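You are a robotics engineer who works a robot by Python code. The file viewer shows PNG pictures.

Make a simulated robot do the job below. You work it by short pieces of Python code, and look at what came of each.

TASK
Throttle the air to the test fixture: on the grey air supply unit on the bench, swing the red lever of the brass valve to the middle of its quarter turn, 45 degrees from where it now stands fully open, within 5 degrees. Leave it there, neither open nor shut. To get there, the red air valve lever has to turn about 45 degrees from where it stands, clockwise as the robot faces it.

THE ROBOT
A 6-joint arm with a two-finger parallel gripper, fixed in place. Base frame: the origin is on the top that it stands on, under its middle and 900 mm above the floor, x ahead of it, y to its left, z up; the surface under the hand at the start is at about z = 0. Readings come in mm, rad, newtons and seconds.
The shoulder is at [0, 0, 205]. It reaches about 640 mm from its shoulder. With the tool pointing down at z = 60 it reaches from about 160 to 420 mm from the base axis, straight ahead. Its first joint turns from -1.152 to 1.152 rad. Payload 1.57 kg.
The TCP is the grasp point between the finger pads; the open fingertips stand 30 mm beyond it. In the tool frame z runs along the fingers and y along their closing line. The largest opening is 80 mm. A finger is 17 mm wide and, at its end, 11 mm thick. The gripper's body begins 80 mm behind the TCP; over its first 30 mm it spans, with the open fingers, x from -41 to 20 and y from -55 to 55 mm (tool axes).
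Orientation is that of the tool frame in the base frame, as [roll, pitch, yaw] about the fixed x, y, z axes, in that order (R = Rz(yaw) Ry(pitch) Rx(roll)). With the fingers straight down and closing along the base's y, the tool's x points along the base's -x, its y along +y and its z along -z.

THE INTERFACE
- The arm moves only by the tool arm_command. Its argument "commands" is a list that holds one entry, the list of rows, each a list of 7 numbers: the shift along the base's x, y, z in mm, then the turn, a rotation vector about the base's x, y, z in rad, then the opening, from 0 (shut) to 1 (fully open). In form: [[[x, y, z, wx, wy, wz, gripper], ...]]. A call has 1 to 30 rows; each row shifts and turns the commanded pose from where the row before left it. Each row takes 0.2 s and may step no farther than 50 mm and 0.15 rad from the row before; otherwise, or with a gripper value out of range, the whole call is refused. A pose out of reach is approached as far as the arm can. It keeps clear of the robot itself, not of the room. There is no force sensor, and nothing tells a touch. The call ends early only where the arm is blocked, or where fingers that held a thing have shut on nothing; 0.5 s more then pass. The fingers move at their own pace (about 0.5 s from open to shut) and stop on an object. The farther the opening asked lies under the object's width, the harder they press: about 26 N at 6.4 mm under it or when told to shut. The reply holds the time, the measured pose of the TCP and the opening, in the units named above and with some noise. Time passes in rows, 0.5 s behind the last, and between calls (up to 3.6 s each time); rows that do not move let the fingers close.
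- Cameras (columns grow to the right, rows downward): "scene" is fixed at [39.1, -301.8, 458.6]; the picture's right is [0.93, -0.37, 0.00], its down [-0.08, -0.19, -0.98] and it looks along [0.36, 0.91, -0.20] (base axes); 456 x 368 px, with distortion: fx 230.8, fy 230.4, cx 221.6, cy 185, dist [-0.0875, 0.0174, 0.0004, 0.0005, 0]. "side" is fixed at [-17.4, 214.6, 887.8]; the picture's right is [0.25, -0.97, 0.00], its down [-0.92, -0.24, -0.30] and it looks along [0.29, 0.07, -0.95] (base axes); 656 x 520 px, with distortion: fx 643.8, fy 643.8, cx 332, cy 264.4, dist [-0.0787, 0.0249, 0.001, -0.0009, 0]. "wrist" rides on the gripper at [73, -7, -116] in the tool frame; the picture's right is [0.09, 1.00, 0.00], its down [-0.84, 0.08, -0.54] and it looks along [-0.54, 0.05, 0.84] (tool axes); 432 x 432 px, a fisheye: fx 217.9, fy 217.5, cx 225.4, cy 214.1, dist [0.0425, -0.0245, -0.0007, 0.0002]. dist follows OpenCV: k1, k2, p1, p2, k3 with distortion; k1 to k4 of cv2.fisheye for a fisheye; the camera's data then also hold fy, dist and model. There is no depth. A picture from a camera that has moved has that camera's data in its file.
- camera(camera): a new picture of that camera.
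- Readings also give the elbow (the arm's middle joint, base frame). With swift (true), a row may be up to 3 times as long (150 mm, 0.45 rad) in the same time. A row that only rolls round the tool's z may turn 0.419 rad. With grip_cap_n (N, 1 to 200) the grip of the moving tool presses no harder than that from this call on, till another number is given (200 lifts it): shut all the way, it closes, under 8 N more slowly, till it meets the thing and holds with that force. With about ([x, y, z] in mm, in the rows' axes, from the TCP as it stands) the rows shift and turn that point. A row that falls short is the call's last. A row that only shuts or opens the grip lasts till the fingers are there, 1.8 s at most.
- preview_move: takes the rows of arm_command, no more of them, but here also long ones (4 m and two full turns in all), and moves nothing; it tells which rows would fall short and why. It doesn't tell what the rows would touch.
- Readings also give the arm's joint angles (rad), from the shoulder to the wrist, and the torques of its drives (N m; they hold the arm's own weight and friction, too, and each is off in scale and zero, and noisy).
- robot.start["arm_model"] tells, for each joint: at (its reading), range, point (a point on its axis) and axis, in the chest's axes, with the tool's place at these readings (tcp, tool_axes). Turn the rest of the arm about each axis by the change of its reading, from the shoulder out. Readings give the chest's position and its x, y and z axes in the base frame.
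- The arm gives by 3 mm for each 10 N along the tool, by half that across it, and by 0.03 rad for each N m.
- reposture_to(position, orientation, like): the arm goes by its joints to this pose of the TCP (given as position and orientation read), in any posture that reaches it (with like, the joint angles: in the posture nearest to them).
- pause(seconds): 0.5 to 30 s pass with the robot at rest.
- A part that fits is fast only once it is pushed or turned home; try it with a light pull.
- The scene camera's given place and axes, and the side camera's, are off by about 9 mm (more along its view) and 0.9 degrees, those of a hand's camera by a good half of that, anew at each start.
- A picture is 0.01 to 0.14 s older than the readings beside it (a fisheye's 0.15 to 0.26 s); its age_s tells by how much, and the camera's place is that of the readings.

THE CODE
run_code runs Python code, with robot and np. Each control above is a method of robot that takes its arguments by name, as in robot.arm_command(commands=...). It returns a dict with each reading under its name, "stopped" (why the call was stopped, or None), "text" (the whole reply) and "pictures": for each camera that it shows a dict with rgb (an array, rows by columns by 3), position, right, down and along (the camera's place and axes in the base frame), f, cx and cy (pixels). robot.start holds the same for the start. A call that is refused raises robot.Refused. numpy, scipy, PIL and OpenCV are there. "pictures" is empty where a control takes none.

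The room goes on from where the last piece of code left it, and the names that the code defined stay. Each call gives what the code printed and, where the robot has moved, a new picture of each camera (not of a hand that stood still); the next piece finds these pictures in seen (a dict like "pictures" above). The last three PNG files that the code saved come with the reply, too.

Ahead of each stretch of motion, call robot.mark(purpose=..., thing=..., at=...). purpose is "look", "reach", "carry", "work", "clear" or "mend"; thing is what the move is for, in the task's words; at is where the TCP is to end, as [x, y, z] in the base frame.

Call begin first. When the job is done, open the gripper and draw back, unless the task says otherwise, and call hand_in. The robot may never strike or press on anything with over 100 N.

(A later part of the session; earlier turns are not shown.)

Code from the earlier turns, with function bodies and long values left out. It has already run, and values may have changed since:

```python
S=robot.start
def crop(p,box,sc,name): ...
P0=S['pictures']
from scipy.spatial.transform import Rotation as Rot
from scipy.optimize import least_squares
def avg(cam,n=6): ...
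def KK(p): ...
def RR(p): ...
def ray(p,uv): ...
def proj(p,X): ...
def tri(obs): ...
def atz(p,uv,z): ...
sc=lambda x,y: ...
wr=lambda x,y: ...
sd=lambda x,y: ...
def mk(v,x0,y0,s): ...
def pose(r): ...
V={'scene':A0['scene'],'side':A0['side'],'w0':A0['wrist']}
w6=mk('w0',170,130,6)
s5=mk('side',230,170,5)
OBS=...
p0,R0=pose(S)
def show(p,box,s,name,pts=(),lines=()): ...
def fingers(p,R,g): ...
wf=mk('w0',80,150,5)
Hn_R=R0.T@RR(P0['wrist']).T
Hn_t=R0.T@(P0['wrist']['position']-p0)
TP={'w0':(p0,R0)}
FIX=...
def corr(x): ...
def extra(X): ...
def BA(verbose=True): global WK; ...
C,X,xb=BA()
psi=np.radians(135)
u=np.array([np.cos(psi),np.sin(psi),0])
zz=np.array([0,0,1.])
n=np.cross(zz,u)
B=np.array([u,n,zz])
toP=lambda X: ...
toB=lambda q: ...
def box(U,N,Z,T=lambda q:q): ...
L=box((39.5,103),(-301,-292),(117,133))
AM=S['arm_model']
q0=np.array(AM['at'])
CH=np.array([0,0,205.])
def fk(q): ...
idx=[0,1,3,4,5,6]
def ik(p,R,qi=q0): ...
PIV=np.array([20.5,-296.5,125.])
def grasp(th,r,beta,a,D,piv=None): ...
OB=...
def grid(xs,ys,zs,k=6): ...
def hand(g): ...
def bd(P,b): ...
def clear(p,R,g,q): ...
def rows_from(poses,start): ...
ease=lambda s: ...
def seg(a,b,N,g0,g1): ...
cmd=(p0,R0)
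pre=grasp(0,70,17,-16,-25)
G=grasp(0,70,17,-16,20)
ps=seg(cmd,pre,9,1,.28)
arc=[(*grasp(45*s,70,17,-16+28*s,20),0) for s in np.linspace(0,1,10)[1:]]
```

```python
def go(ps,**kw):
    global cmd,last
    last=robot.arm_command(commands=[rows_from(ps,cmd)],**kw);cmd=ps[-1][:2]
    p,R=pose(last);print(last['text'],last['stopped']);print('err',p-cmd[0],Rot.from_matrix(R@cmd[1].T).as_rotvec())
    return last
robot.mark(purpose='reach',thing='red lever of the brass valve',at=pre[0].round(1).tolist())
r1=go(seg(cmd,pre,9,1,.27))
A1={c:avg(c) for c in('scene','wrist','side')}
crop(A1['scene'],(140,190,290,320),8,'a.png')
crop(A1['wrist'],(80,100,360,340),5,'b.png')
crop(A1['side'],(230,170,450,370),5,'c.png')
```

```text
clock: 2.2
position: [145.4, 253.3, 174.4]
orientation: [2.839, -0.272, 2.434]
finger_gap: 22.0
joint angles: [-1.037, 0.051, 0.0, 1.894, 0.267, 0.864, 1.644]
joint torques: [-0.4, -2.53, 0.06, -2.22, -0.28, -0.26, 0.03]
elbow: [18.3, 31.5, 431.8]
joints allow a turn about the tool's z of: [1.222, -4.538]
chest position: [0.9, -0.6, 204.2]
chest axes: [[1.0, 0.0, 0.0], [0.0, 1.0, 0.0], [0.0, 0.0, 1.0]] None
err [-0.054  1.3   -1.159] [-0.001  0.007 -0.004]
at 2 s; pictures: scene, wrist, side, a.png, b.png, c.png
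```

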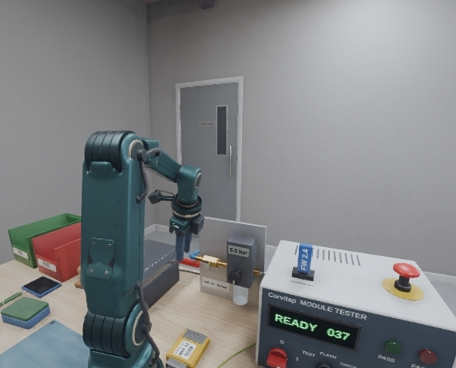

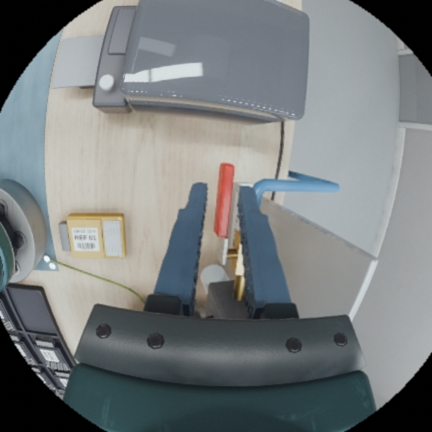

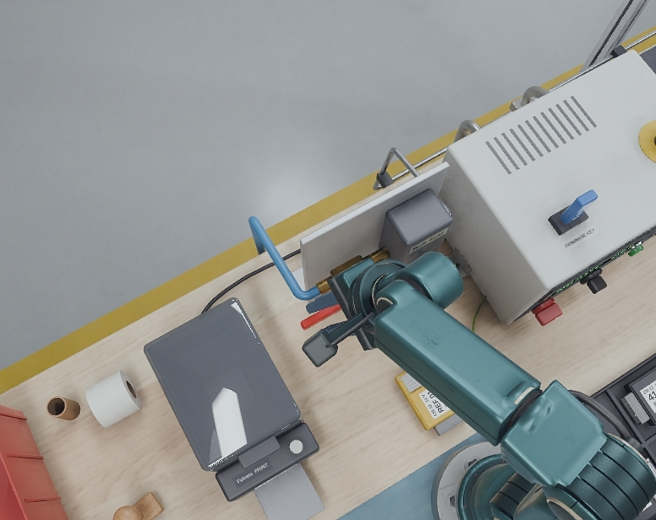

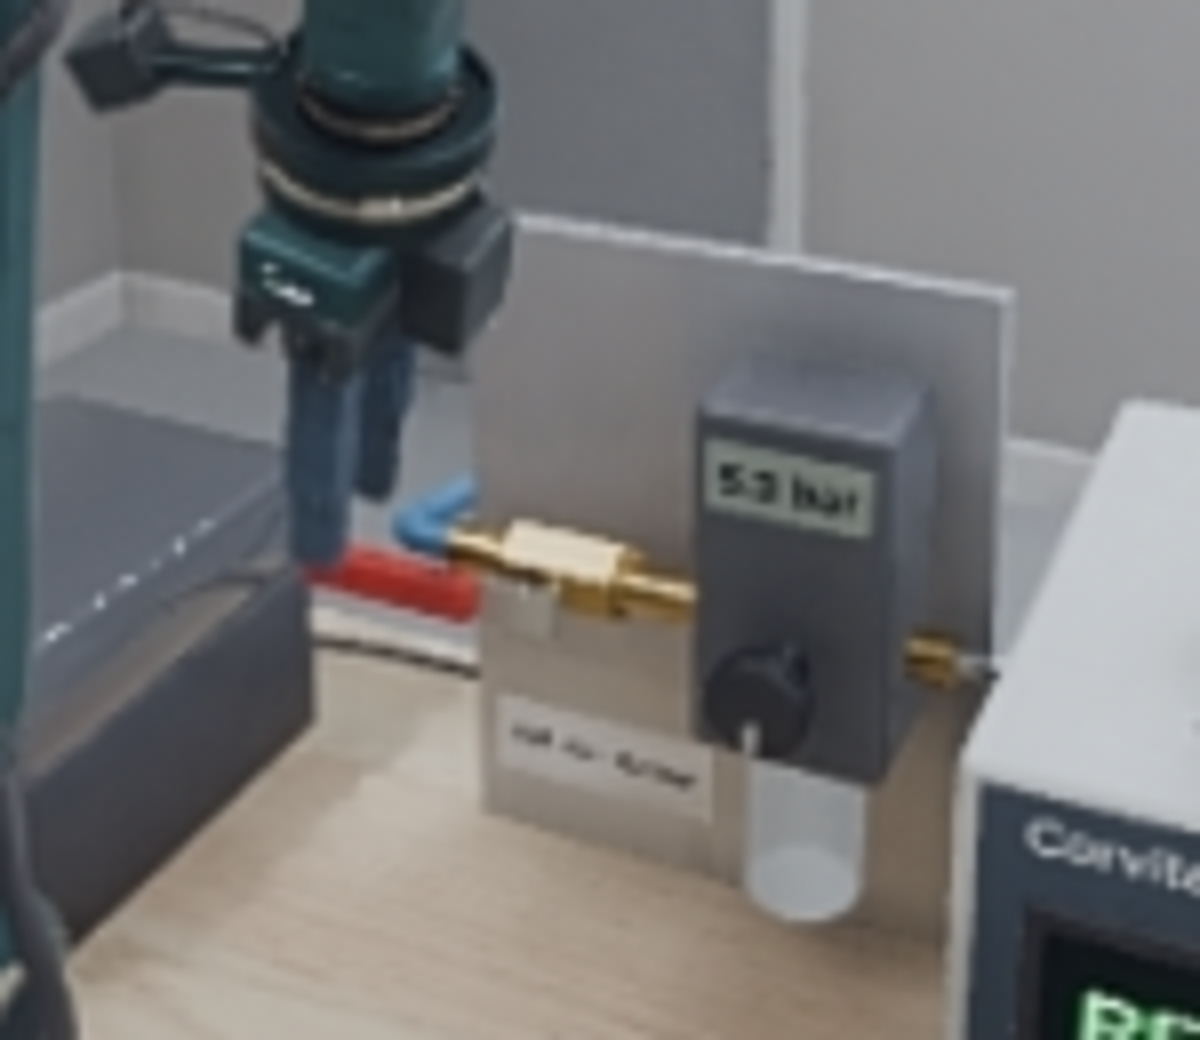

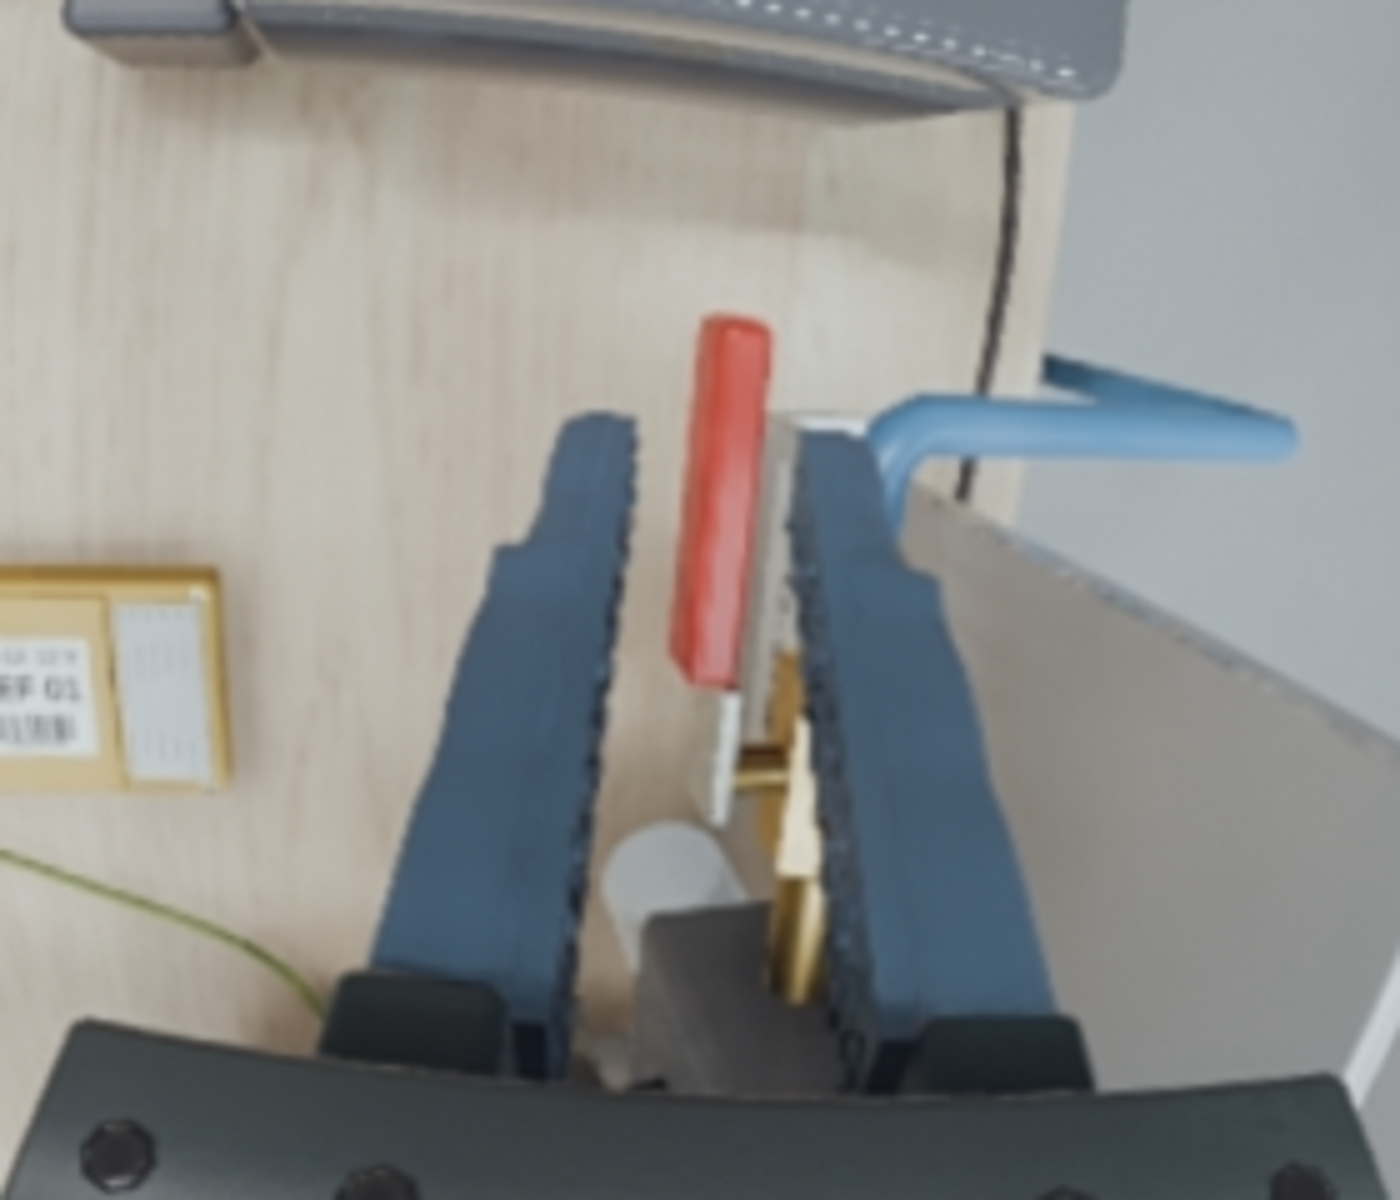

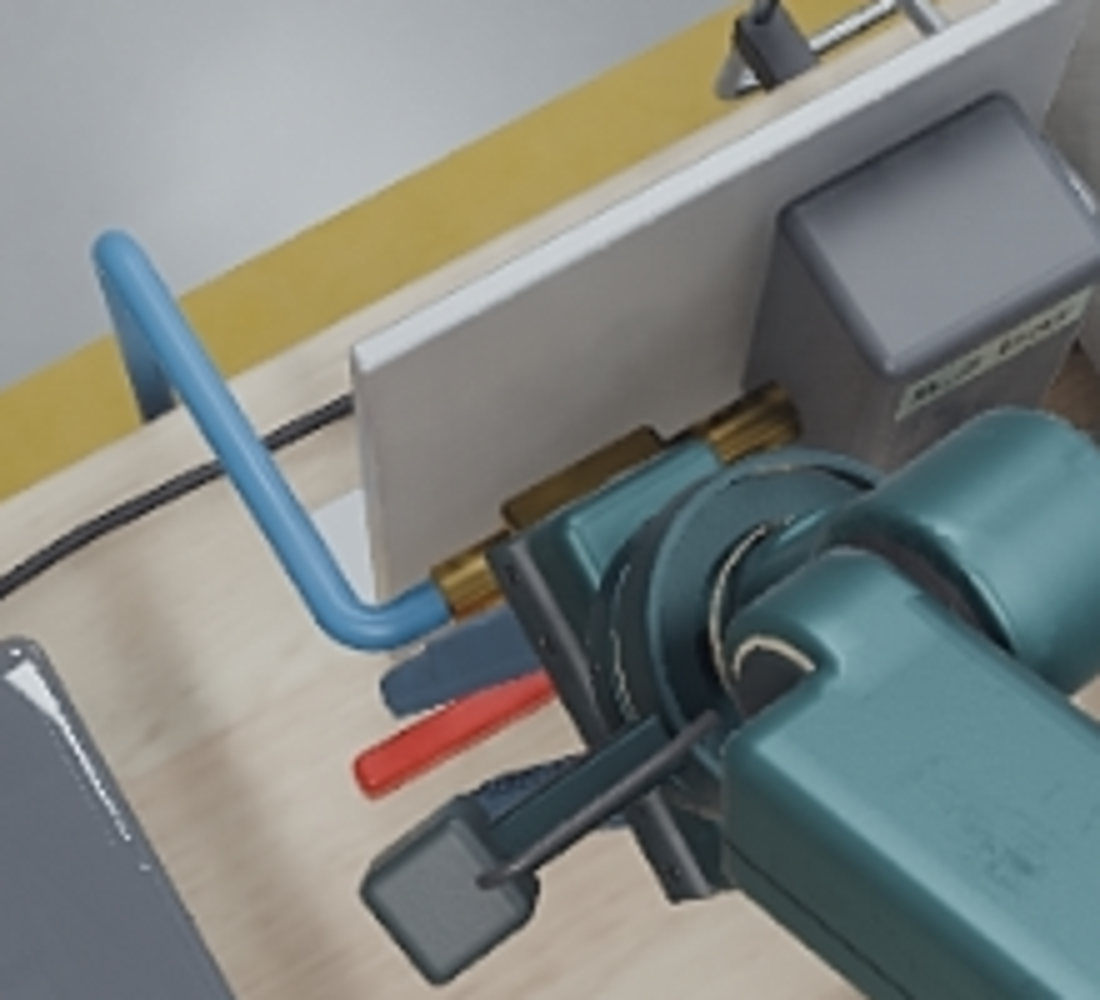

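```python
# nominal hand-eye (from the given data), tool pose from the averaged camera pose
Hs=[(R0.T@RR(P0['wrist']).T,R0.T@(P0['wrist']['position']-p0))]
p1,R1=pose(r1);print(R1.T@(A1['wrist']['position']-p1),Hn_t,Rot.from_matrix((R1.T@RR(A1['wrist']).T)@Hn_R.T).as_rotvec())
V['w1']=A1['wrist'];TP['w1']=(p1,R1);WK=['w0','w1']
C1=corr(np.r_[xb[:24],np.zeros(6)])
L=box((39.5,103),(-301,-292),(117,133))+[[toB([20.5,-296,125]),toB([20.5,-312,125])]]
show(C1['w1'],(0,20,432,360),4,'a.png',pts=list(X.values()),lines=L+fingers(p1,R1,22))
show(C1['w1'],(180,150,280,290),9,'b.png',lines=L+fingers(p1,R1,22))
show(dict(C1['scene'],rgb=A1['scene']['rgb']),(165,225,235,285),14,'c.png',lines=fingers(p1,R1,22))
```

```text
[  73.908   -7.398 -118.511] [  74.496   -6.405 -117.331] [-0.004 -0.002 -0.002]
at 2 s; pictures: a.png, b.png, c.png
```

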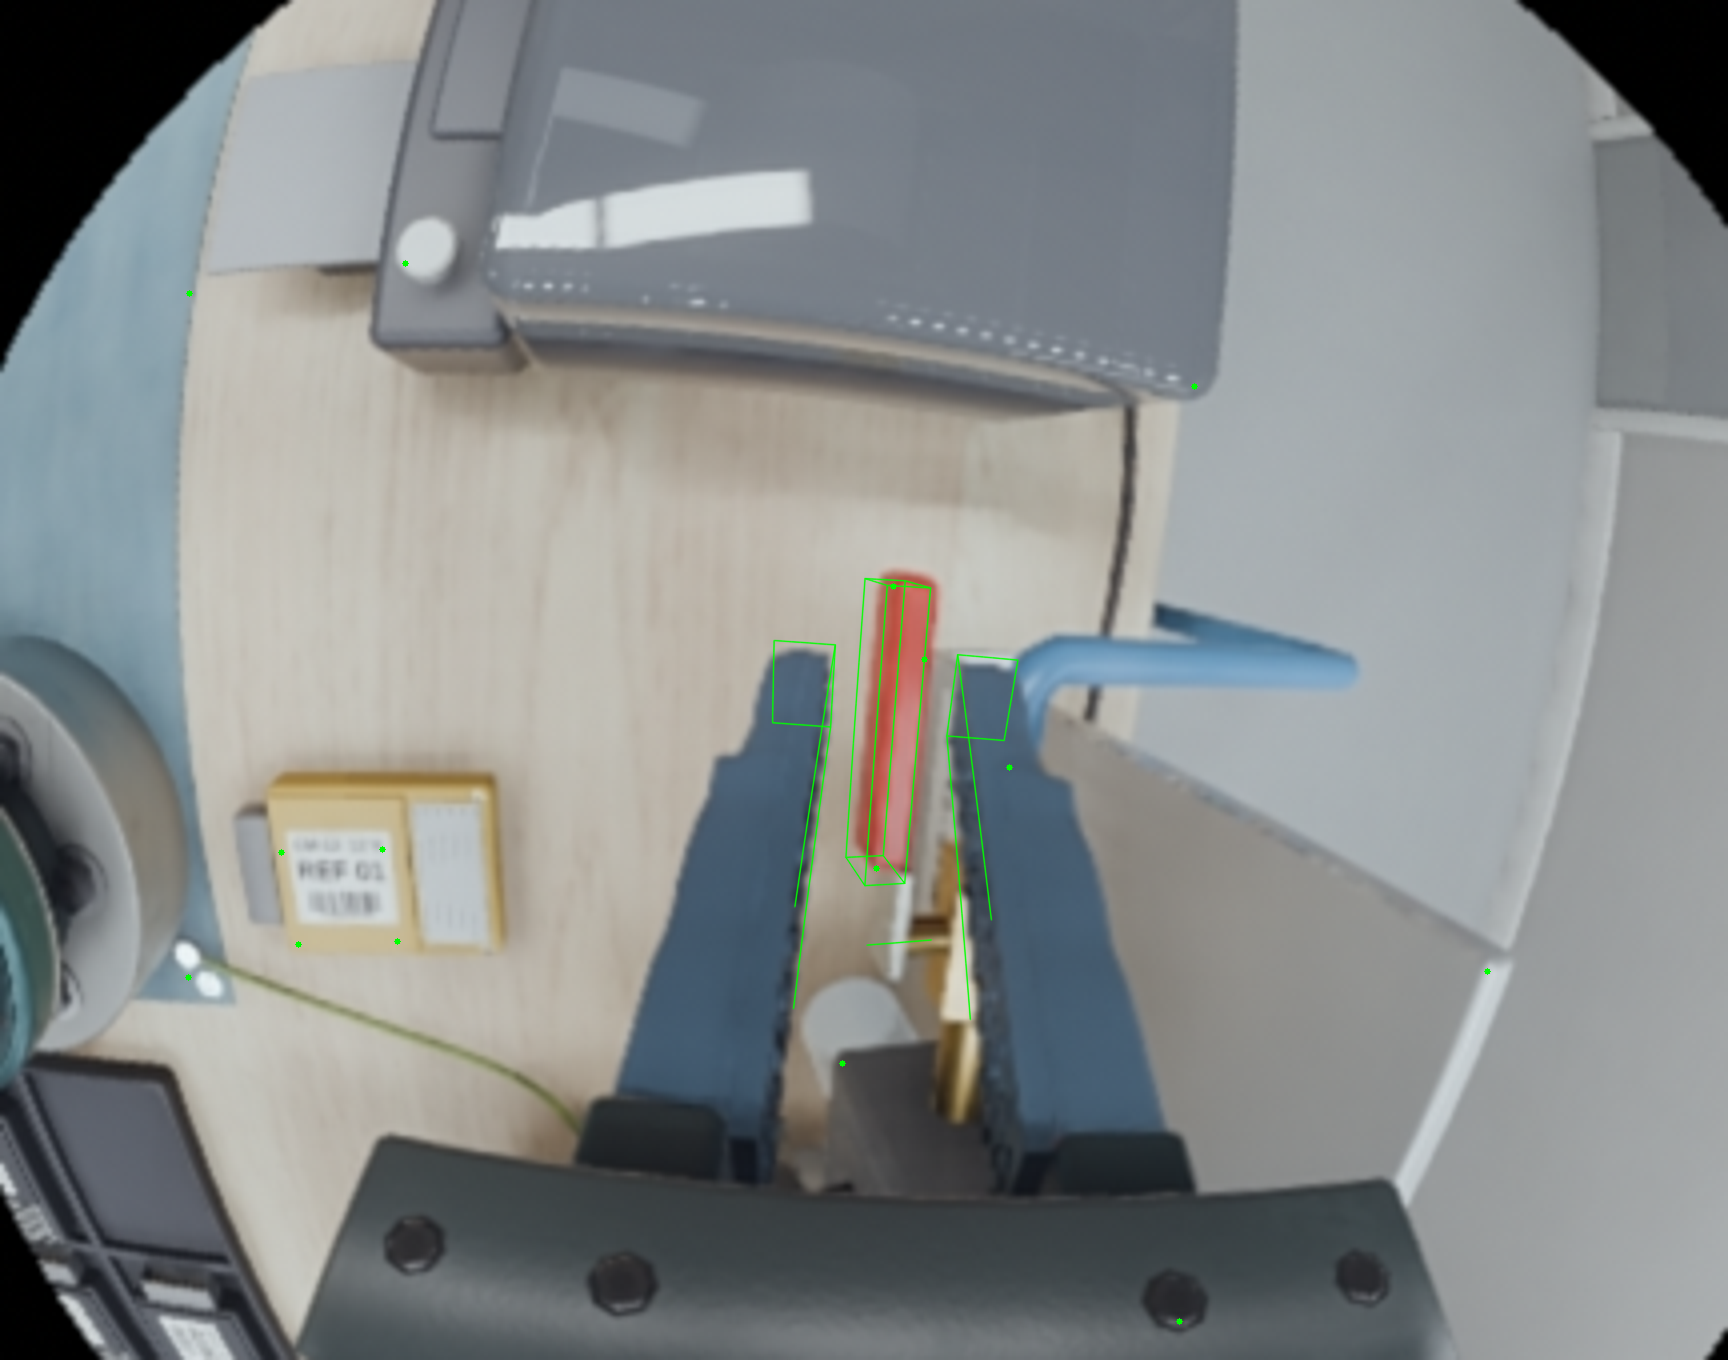

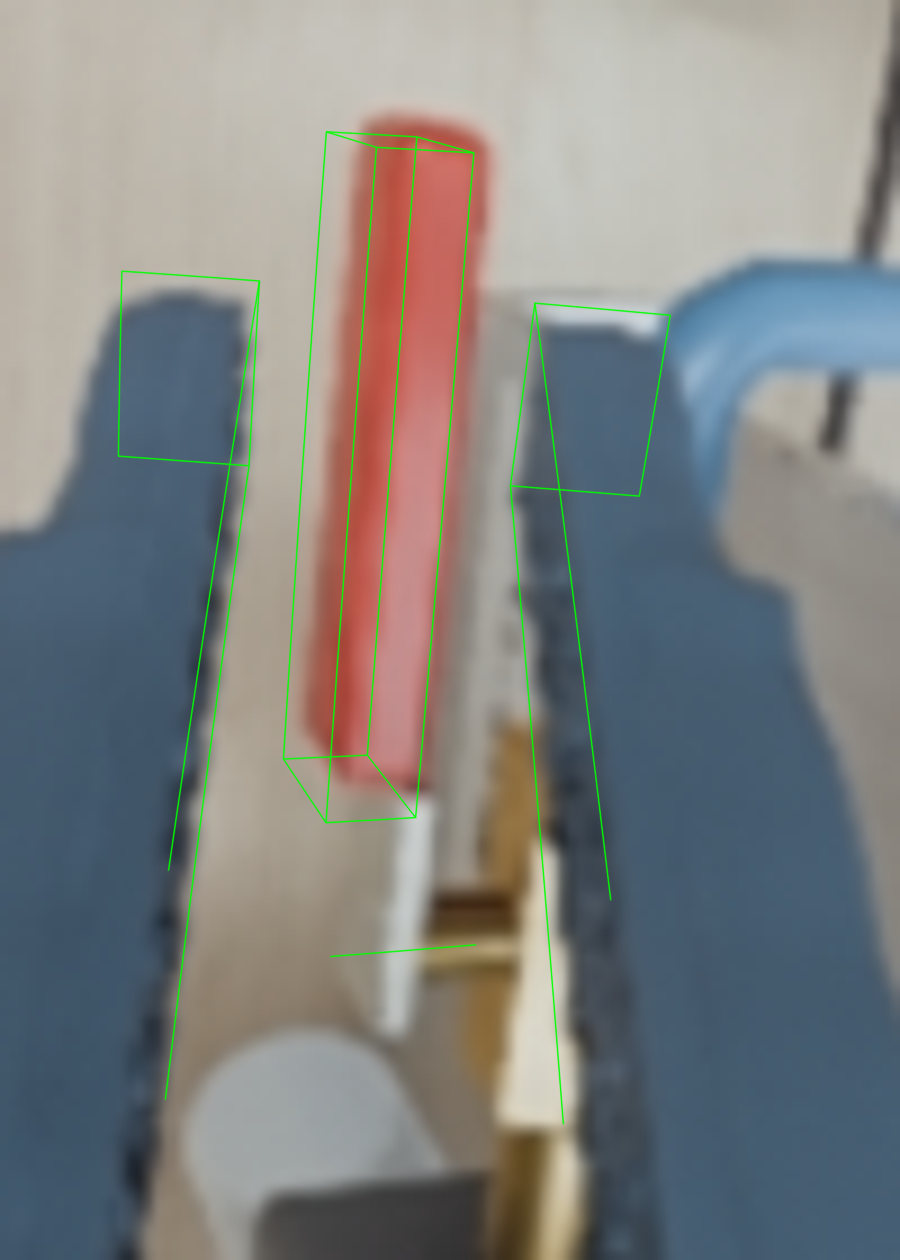

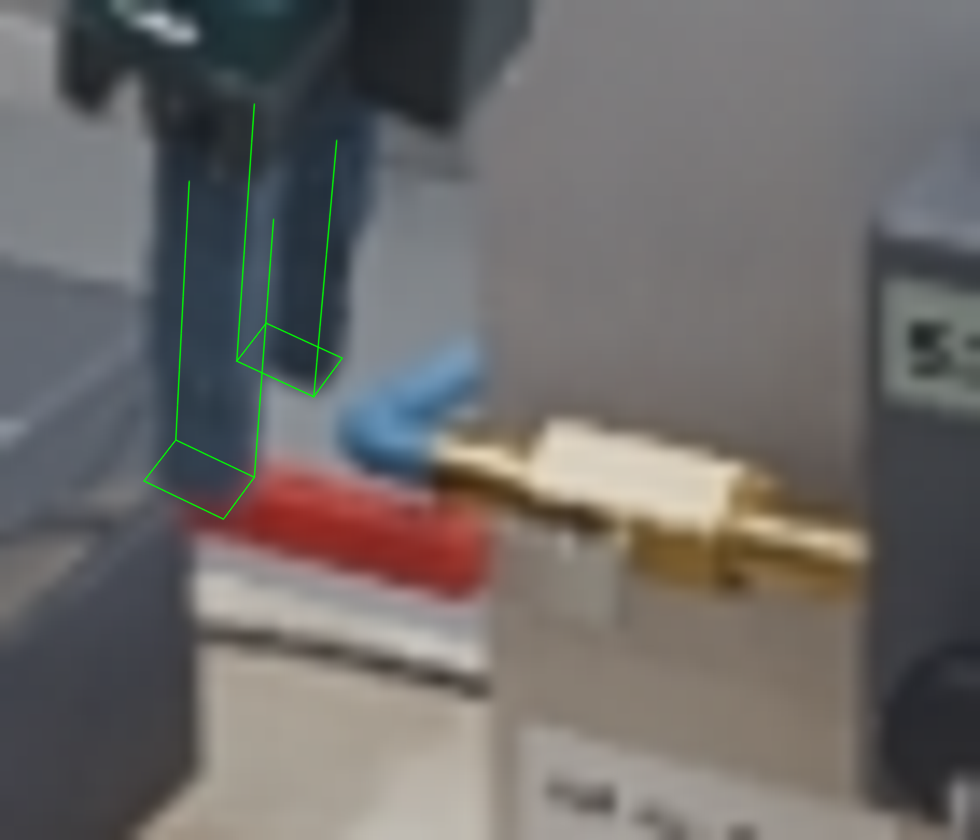

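```python
bias=np.array([.9,-.6,-.8])
HR=Rot.from_matrix([Hn_R,R1.T@RR(A1['wrist']).T]).mean().as_matrix();Ht=np.array([73.2,-7,-116.4])
def toolpose(p):
    R=RR(p).T@HR.T;return p['position']-R@Ht,R
TP={k:toolpose(V[k]) for k in('w0','w1')}
print(TP['w0'][0]-p0,TP['w1'][0]-p1)
x4=mk('w1',0,20,4);x9=mk('w1',180,150,9);x5=mk('w1',80,100,5);w12=mk('w0',235,140,12);c16=mk('scene',170,240,16);s12=mk('side',285,250,12);c14=mk('scene',165,225,14)
for k,o in{'lab_nl':x4(286,832),'lab_nr':x4(298,924),'lab_fr':x4(401,926),'lab_fl':x4(391,832),'btn':x4(426,249),'paper':x4(208,273),'stud':x4(187,955),'pTL':x4(1492,958,1),
 'rFLb':x4(838,1052,1),'prn_rr':x4(1208,392,2),'tip':x9(422,132,1),'root':x9(368,757,1),'rFL':s5(886,375,1)}.items(): OBS[k].append(o)
OBS['barend']=[x9(393,1035),w12(188,692,1),c16(632,375,1)]
OBS['stem']=[x9(470,935),w12(300,685,1)]
OBS['hexRf']=[x9(502,1125),w12(187,820),c16(745,365,1)]
FIX=FIX[:7]+[('w1',[8.5,-11,30],x9(246,297)),('w1',[8.5,11,30],x9(540,318)),('w1',[0,-16,30],c14(208,478,1)),('w1',[0,16,30],c14(303,362,1)),('w1',[8.5,11,30],s5(395,717,1))]
FIX=[(t,[q[0]*.94,q[1],29.5],o) for t,q,o in FIX]
_e=extra
def extra(X,_e=_e): return _e(X)+[(X['stem'][2]-X['root'][2])/.5,(X['hexRf'][2]-X['root'][2]-7.5)/2]
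C,X,xb=BA()
for a,b in(('pTL','pTR'),('tip','root'),('rFL','rFR')):
    d=X[a]-X[b];print(a,b,np.linalg.norm(d),np.degrees(np.arctan2(d[1],d[0])))
for k in('tip','root','stem','barend','hexRf','hose','pTL','rFL'): print(k,toP(X[k]).round(1),(TP['w1'][1].T@(X[k]-TP['w1'][0])).round(1))
```

```text
[-1.423  0.292  0.834] [-0.49  -0.571  2.159]
cost 46.48508349201441
[[-2.273  8.568 -7.307  0.003 -0.001  0.003]
 [-1.574 -7.519  0.965  0.    -0.008  0.008]
 [ 0.834  1.989  4.021 -0.002 -0.004 -0.   ]
 [-0.144  0.149 -0.32   0.005  0.001 -0.005]
 [ 0.018 -0.254  0.15  -0.005 -0.     0.007]]
lab_nl [81.2 93.2 19. ] [1.1 1.1 1.7] [('scene', [-0.0, 0.3]), ('w0', [0.0, -0.6]), ('side', [-0.4, -0.4]), ('w1', [-0.1, 0.4])]
lab_nr [105.2  68.7  19. ] [1.1 1.2 1.8] [('scene', [0.1, 0.0]), ('w0', [0.2, -0.8]), ('side', [0.1, 0.1]), ('w1', [0.4, 0.3])]
lab_fr [132.1  96.1  19. ] [1.  1.1 1.8] [('scene', [0.1, 0.0]), ('w0', [0.3, -0.3]), ('side', [0.4, -0.4]), ('w1', [-0.2, -0.3])]
lab_fl [107.9 120.4  19. ] [1.1 1.1 1.8] [('scene', [0.1, -0.0]), ('w0', [0.5, 0.3]), ('w1', [-0.5, 0.1])]
btn [ -0.7 257.6  62.6] [1.  0.9 3.2] [('w0', [-0.0, 0.3]), ('side', [-0.3, 0.0]), ('w1', [-0.2, 0.1])]
paper [-63.7 204.9  27.7] [1.4 1.1 3.3] [('w0', [0.1, 0.2]), ('side', [-0.5, 0.1]), ('w1', [-0.3, 0.4])]
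stud [79.4 10.8  4.1] [1.3 1.6 2.4] [('w0', [0.5, -0.6]), ('side', [0.0, 0.1]), ('w1', [0.2, 0.8])]
t_fl [235.   20.3 193.5] [1.6 1.5 1.9] [('scene', [-0.5, 1.0]), ('w0', [-0.1, -0.1]), ('side', [-0.2, -0.7])]
t_rl [380.8 164.1 193.4] [2.3 1.7 1.9] [('scene', [-0.2, 0.1]), ('w0', [1.4, 1.8]), ('side', [0.9, 0.7])]
v_f [365.4  87.6 193.5] [1.7 1.3 1.5] [('scene', [-0.2, -0.2]), ('w0', [-0.1, -0.8]), ('side', [0.0, -0.4])]
v_r [400.7 121.9 193.5] [1.8 1.3 1.5] [('scene', [-0.0, 0.0]), ('w0', [-0.3, 0.2]), ('side', [-0.2, 0.0])]
pTR [332.7 162.8 237.7] [1.4 1.1 1.1] [('scene', [-0.0, 0.1]), ('side', [0.0, -0.0])]
pTL [200.5 297.2 237.7] [0.9 0.7 1.1] [('scene', [0.4, -0.1]), ('w0', [0.8, -0.3]), ('side', [-0.1, -0.0]), ('w1', [-0.5, 1.0])]
pBL [200.5 297.2  -0.5] [0.9 0.8 1.1] [('scene', [0.1, -0.9]), ('side', [2.7, -0.6])]
rFL [240.3 187.2 205.9] [1.  0.7 1.2] [('w0', [0.4, -0.3]), ('scene', [-0.1, 0.1]), ('side', [0.1, -0.3])]
rFR [284.2 144.5 205.9] [1.6 1.  1.2] [('w0', [-0.1, 0.4]), ('scene', [-0.5, 0.2])]
rBL [272.7 219.1 205.9] [1.4 0.9 1.2] [('w0', [-0.2, 0.2]), ('scene', [0.4, -0.1]), ('side', [-0.6, 0.3])]
rFLb [240.2 187.4  90.3] [1.1 0.8 1.9] [('w0', [-0.5, -0.2]), ('scene', [0.2, 0.2]), ('w1', [0.5, 0.5])]
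hose [186.1 278.  125.1] [1.1 0.9 1.7] [('w0', [0.2, 0.5]), ('side', [-0.0, 0.7]), ('scene', [0.6, 0.4])]
tip [136.5 284.1 125. ] [0.8 0.7 1.6] [('w0', [0.0, 0.5]), ('side', [-0.1, -0.0]), ('scene', [0.7, 0.2]), ('w1', [-0.9, -0.5])]
root [181.4 240.3 125. ] [1.  0.8 1.6] [('w0', [0.1, 0.3]), ('scene', [-0.4, -0.1]), ('w1', [-0.4, 0.1])]
prn_rr [150.2 374.5 120.3] [1.7 2.5 3.8] [('scene', [-0.1, 0.2]), ('w0', [0.1, 0.8]), ('side', [0.5, -0.5]), ('w1', [-0.7, -1.7])]
barend [204.4 222.5 131.7] [1.7 0.7 2.4] [('w1', [0.0, 0.1]), ('w0', [0.4, -0.2]), ('scene', [-0.2, 0.6])]
stem [206.  235.2 125. ] [1.2 0.7 1.6] [('w1', [0.1, -0.1]), ('w0', [-0.7, -0.2])]
hexRf [221.9 223.5 132.6] [1.5 0.7 1.9] [('w1', [-0.0, -0.4]), ('w0', [-0.5, 0.4]), ('scene', [-1.1, -0.5])]
w0 [7.989999999999999, -40, 29.5] [0.6 0.4]
w0 [-7.989999999999999, -40, 29.5] [ 0.  -0.2]
w0 [7.989999999999999, 40, 29.5] [-0.9 -0.3]
w0 [-7.989999999999999, 40, 29.5] [-2.2 -0.7]
scene [0.0, -48, 29.5] [ 0.  -0.6]
scene [0.0, 40, 29.5] [0.4 0.2]
side [7.989999999999999, 40, 29.5] [0.6 0.3]
w1 [7.989999999999999, -11, 29.5] [ 2.  -0.7]
w1 [7.989999999999999, 11, 29.5] [-0.2 -0.2]
scene [0.0, -16, 29.5] [-0.  -0.4]
scene [0.0, 16, 29.5] [-0.6 -0.4]
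side [7.989999999999999, 11, 29.5] [1.  0.5]
pTL pTR 188.4973845904651 134.53162536000542
tip root 62.7975064283643 135.7101105975633
rFL rFR 61.21095305622405 135.73553232336377
tip [ 104.4 -297.4  125. ] [12.   0.5 59.8]
root [  41.6 -298.2  125. ] [-48.3   1.6  42.5]
stem [  20.6 -312.   125. ] [-69.6  14.9  40.5]
barend [  12.8 -301.8  131.7] [-74.5   7.1  29.4]
hexRf [   1.2 -315.   132.6] [-86.4  20.   29. ]
hose [  65.  -328.2  125.1] [-28.1  30.2  57.3]
pTL [  68.3 -351.9  237.7] [  3.4  85.5 -38.7]
rFL [ -37.6 -302.3  205.9] [-103.1   29.3  -52.7]
at 2 s; pictures: none, as the robot has not moved
```

```python
Ra=TP['w1'][1]
g1=(cmd[0]+Ra@np.array([0,.2,46.]),cmd[1]);g2=(g1[0]+Ra@np.array([0,.8,0]),cmd[1])
robot.mark(purpose='reach',thing='red lever of the brass valve',at=g2[0].round(1).tolist())
r2=go(seg(cmd,g1,6,.27,.27)+[(*g1,.27),(*g2,0.),(*g2,0.)])
A2={c:avg(c) for c in('scene','wrist','side')}
def wcorr(p):
    q=dict(p);t,R=toolpose(p);d=xb[12:18];M=Rot.from_rotvec(R@d[3:]).as_matrix();q['position']=p['position']+R@d[:3]
    for a in('right','down','along'):q[a]=M@p[a]
    return q
PIV=np.array([21.3,-298,125.])
def lever(th):
    c,s=np.cos(np.radians(th)),np.sin(np.radians(th))
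    return box((20,83.5),(-4.3,4.3),(-7.7,7.7),lambda q:PIV+[c*q[0]-s*q[2],q[1],s*q[0]+c*q[2]])
def views(A,th):
    show(dict(C['scene'],rgb=A['scene']['rgb']),(165,220,235,280),14,'a.png',lines=lever(th))
    show(wcorr(A['wrist']),(170,140,280,320),6,'b.png',lines=lever(th))
    show(dict(C['side'],rgb=A['side']['rgb']),(285,250,375,340),10,'c.png',lines=lever(th))
views(A2,0);print(toolpose(A2['wrist'])[0],toP(toolpose(A2['wrist'])[0]))
```

```text
clock: 4.6
position: [146.2, 272.0, 134.0]
orientation: [2.84, -0.269, 2.437]
finger_gap: 13.5
joint angles: [-1.075, 0.185, 0.0, 1.943, 0.304, 0.681, 1.614]
joint torques: [0.15, -2.48, 0.1, -0.96, -0.31, 0.3, 0.01]
elbow: [30.4, 55.2, 423.7]
joints allow a turn about the tool's z of: [1.396, -4.538]
chest position: [0.9, -0.6, 204.2]
chest axes: [[1.0, 0.0, 0.0], [0.0, 1.0, 0.0], [0.0, 0.0, 1.0]] None
err [0.022 1.216 0.437] [-0.003  0.006 -0.001]
[145.967 271.647 134.64 ] [  88.87  -295.298  134.64 ]
at 5 s; pictures: scene, wrist, side, a.png, b.png, c.png
```

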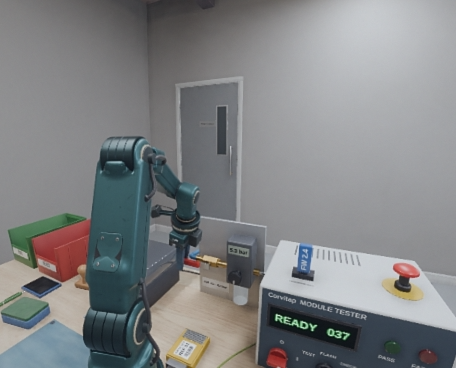

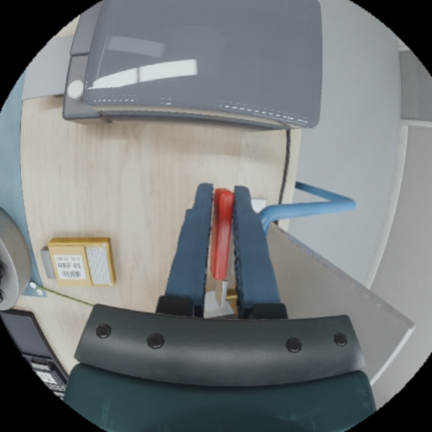

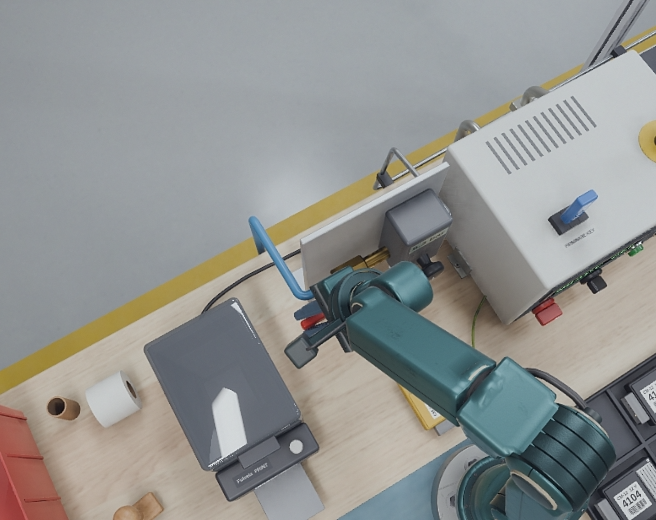

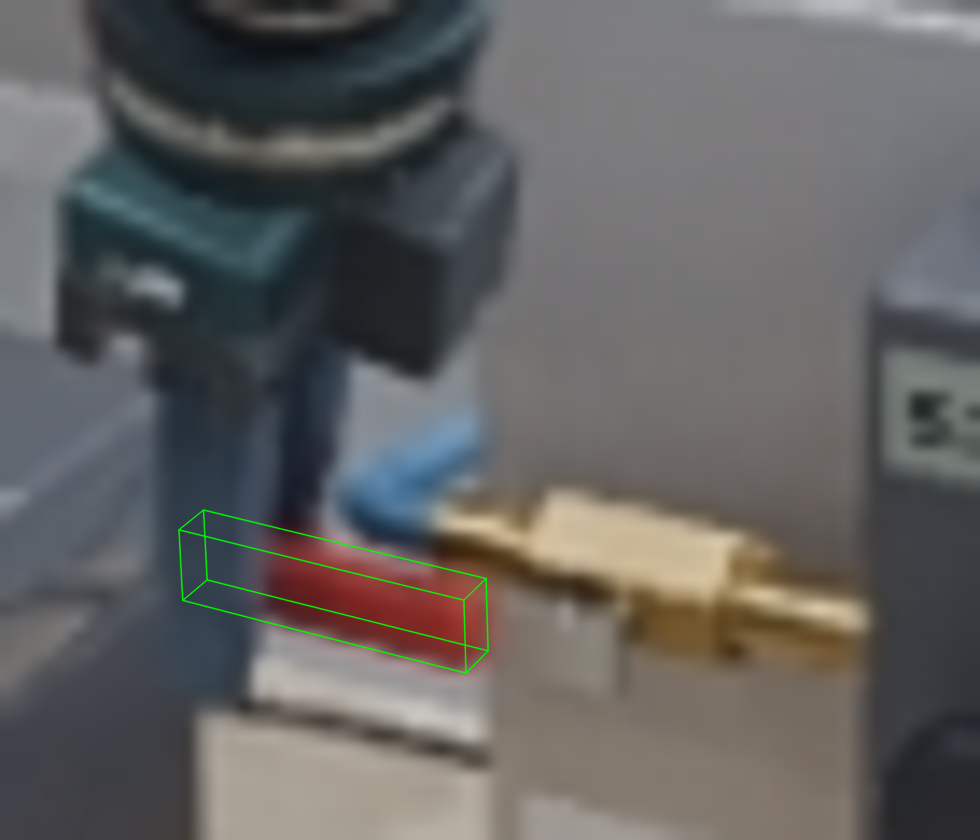

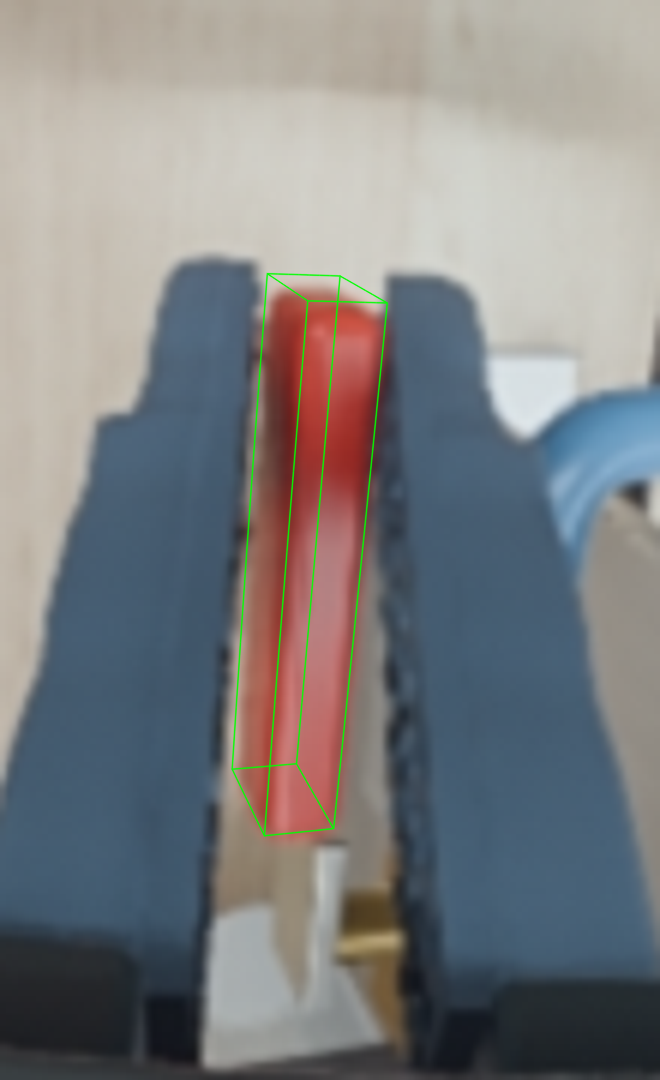

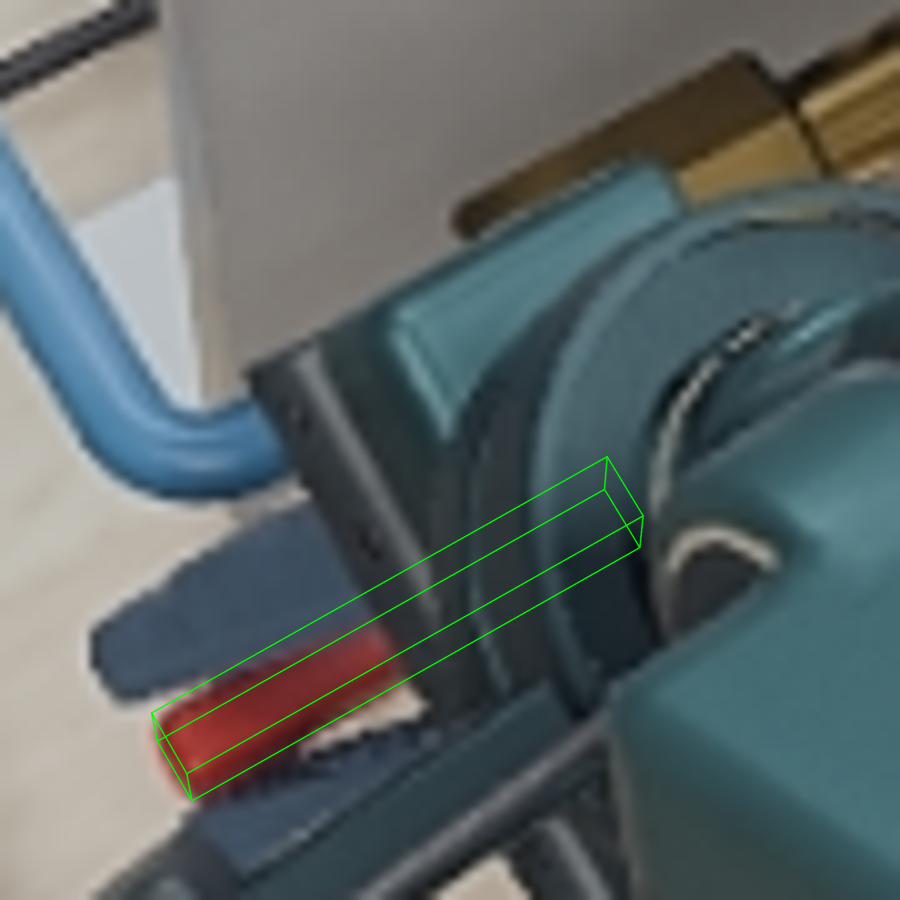

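```python
ta,Ra=toolpose(A2['wrist']);off=cmd[0]-ta;print(off)
base=cmd;Pv=toB([21,-298,125])+off;Q=Pv+73*u
def arcpose(th,da):
    M1=Rot.from_rotvec(-base[1][:,1]*np.radians(da)).as_matrix();M2=Rot.from_rotvec(-n*np.radians(th)).as_matrix()
    return Pv+M2@(Q+M1@(base[0]-Q)-Pv),M2@M1@base[1]
ps=[(*arcpose(45*ease(s),25*ease(s)),0.) for s in np.arange(1,17)/16]
e=ps[-1];q,_=ik(e[0],e[1],r2['joint angles']);print(toP(e[0]),toP(-e[1][:,2]),q,clear(e[0],e[1],14,q),grasp(45,70,17,9,20)[1]-e[1])
pv=robot.preview_move(commands=[rows_from(ps,cmd)])['text'];print(pv)
assert 'every row' in pv and min(clear(e[0],e[1],14,q).values())>15
robot.mark(purpose='work',thing='red lever of the brass valve',at=e[0].round(1).tolist())
r3=go(ps)
A3={c:avg(c) for c in('scene','wrist','side')}
views(A3,45)
```

```text
[ 0.211 -0.864 -1.076]
[  63.914 -294.476  182.894] [-0.557  0.289  0.779] [-0.677  0.16   0.     1.792  0.743  1.047  1.266] {'panel': 28, 'reg': 28, 'knob': 88, 'tester': 119, 'key': 89, 'printer': 74, 'hose': 26} [[ 0. -0.  0.]
 [ 0.  0. -0.]
 [-0. -0.  0.]]
every row is in reach
clock: 8.1
position: [160.0, 256.2, 181.5]
orientation: [2.889, -0.639, 2.315]
finger_gap: 13.0
joint angles: [-0.688, 0.175, 0.0, 1.784, 0.747, 1.051, 1.258]
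joint torques: [1.4, -3.6, 0.02, -2.48, -0.49, -0.2, 0.33]
elbow: [47.4, 39.2, 423.7]
joints allow a turn about the tool's z of: [1.745, -4.189]
chest position: [0.9, -0.6, 204.2]
chest axes: [[1.0, 0.0, 0.0], [0.0, 1.0, 0.0], [0.0, 0.0, 1.0]] None
err [-3.033  2.78  -1.394] [-0.     0.007  0.02 ]
at 8 s; pictures: scene, wrist, side, a.png, b.png, c.png
```

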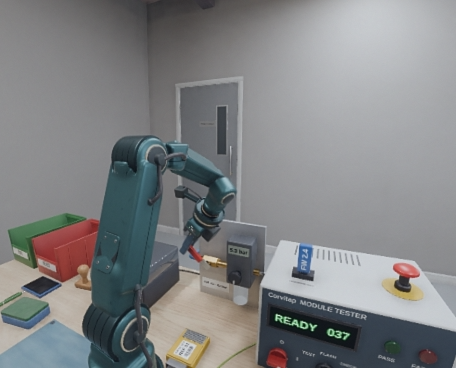

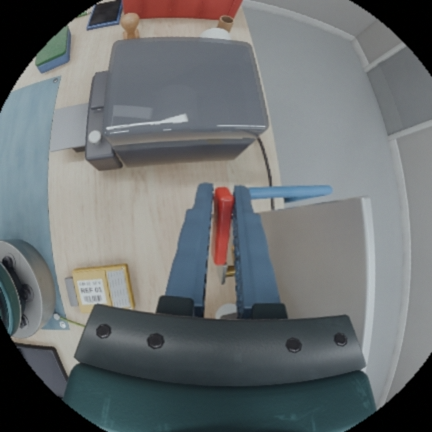

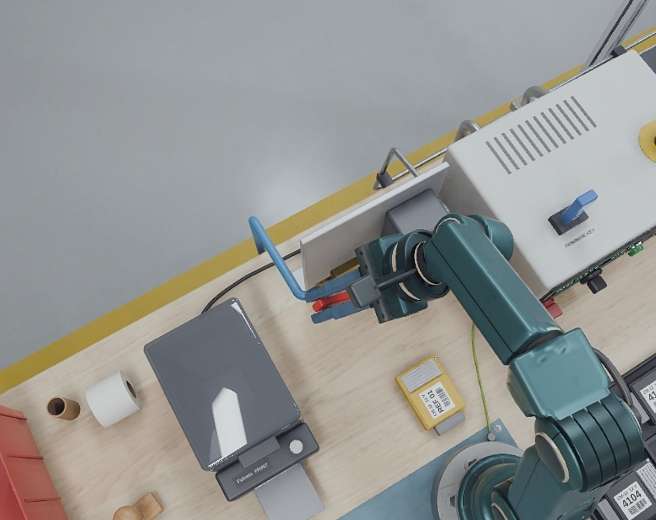

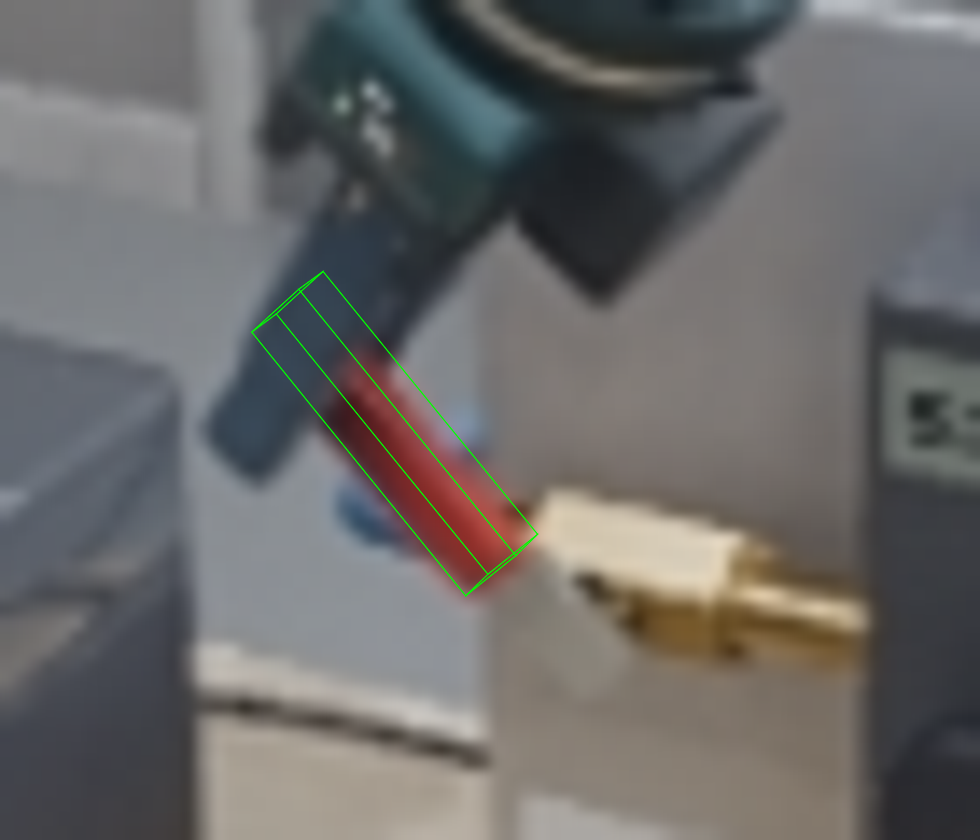

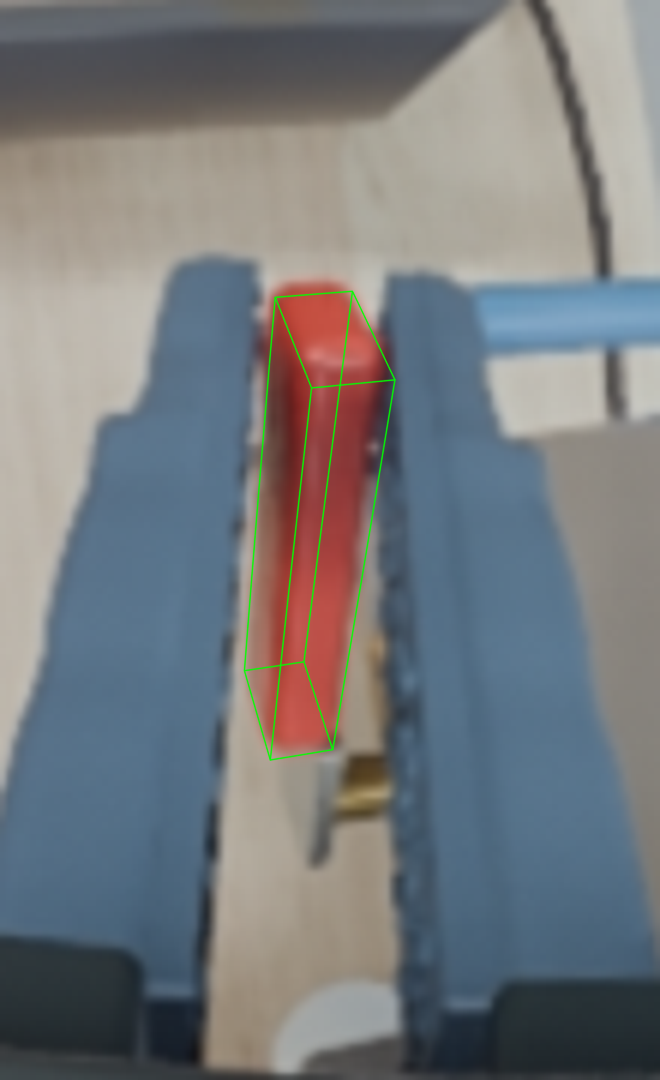

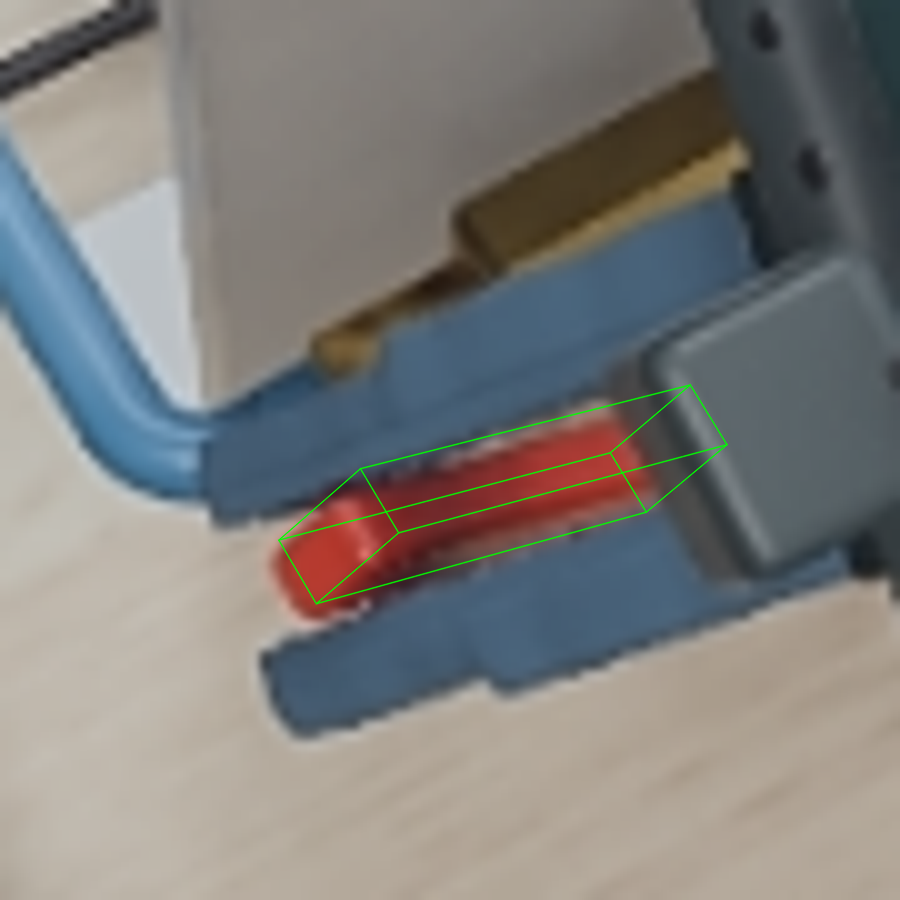

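```python
from scipy.optimize import minimize_scalar
def tipang(p,uv,Lr=83.2):
    f=lambda th:np.linalg.norm(proj(p,toB(PIV+Lr*np.array([np.cos(np.radians(th)),0,np.sin(np.radians(th))])))[0]-uv)
    s=minimize_scalar(f,bounds=(20,70),method='bounded');return round(s.x,1),round(s.fun,1)
us=mk('',285,250,10)(325,561)[1];uw=mk('',170,140,6)(324,323)[1]
for Lr in(82,83.2):print(tipang(C['side'],us,Lr),tipang(wcorr(A3['wrist']),uw,Lr))
t3,R3=toolpose(A3['wrist']);qt=Ra.T@(Q-off-ta);d=toP(t3+R3@qt)-PIV;print('grip point',d,np.degrees(np.arctan2(d[2],d[0])))
views(A3,42)
```

```text
(np.float64(41.5), np.float64(0.6)) (np.float64(41.9), np.float64(0.6))
(np.float64(42.2), np.float64(0.9)) (np.float64(42.9), np.float64(0.2))
grip point [55.043 -0.01  50.06 ] 42.28592907004872
at 8 s; pictures: a.png, b.png, c.png
```

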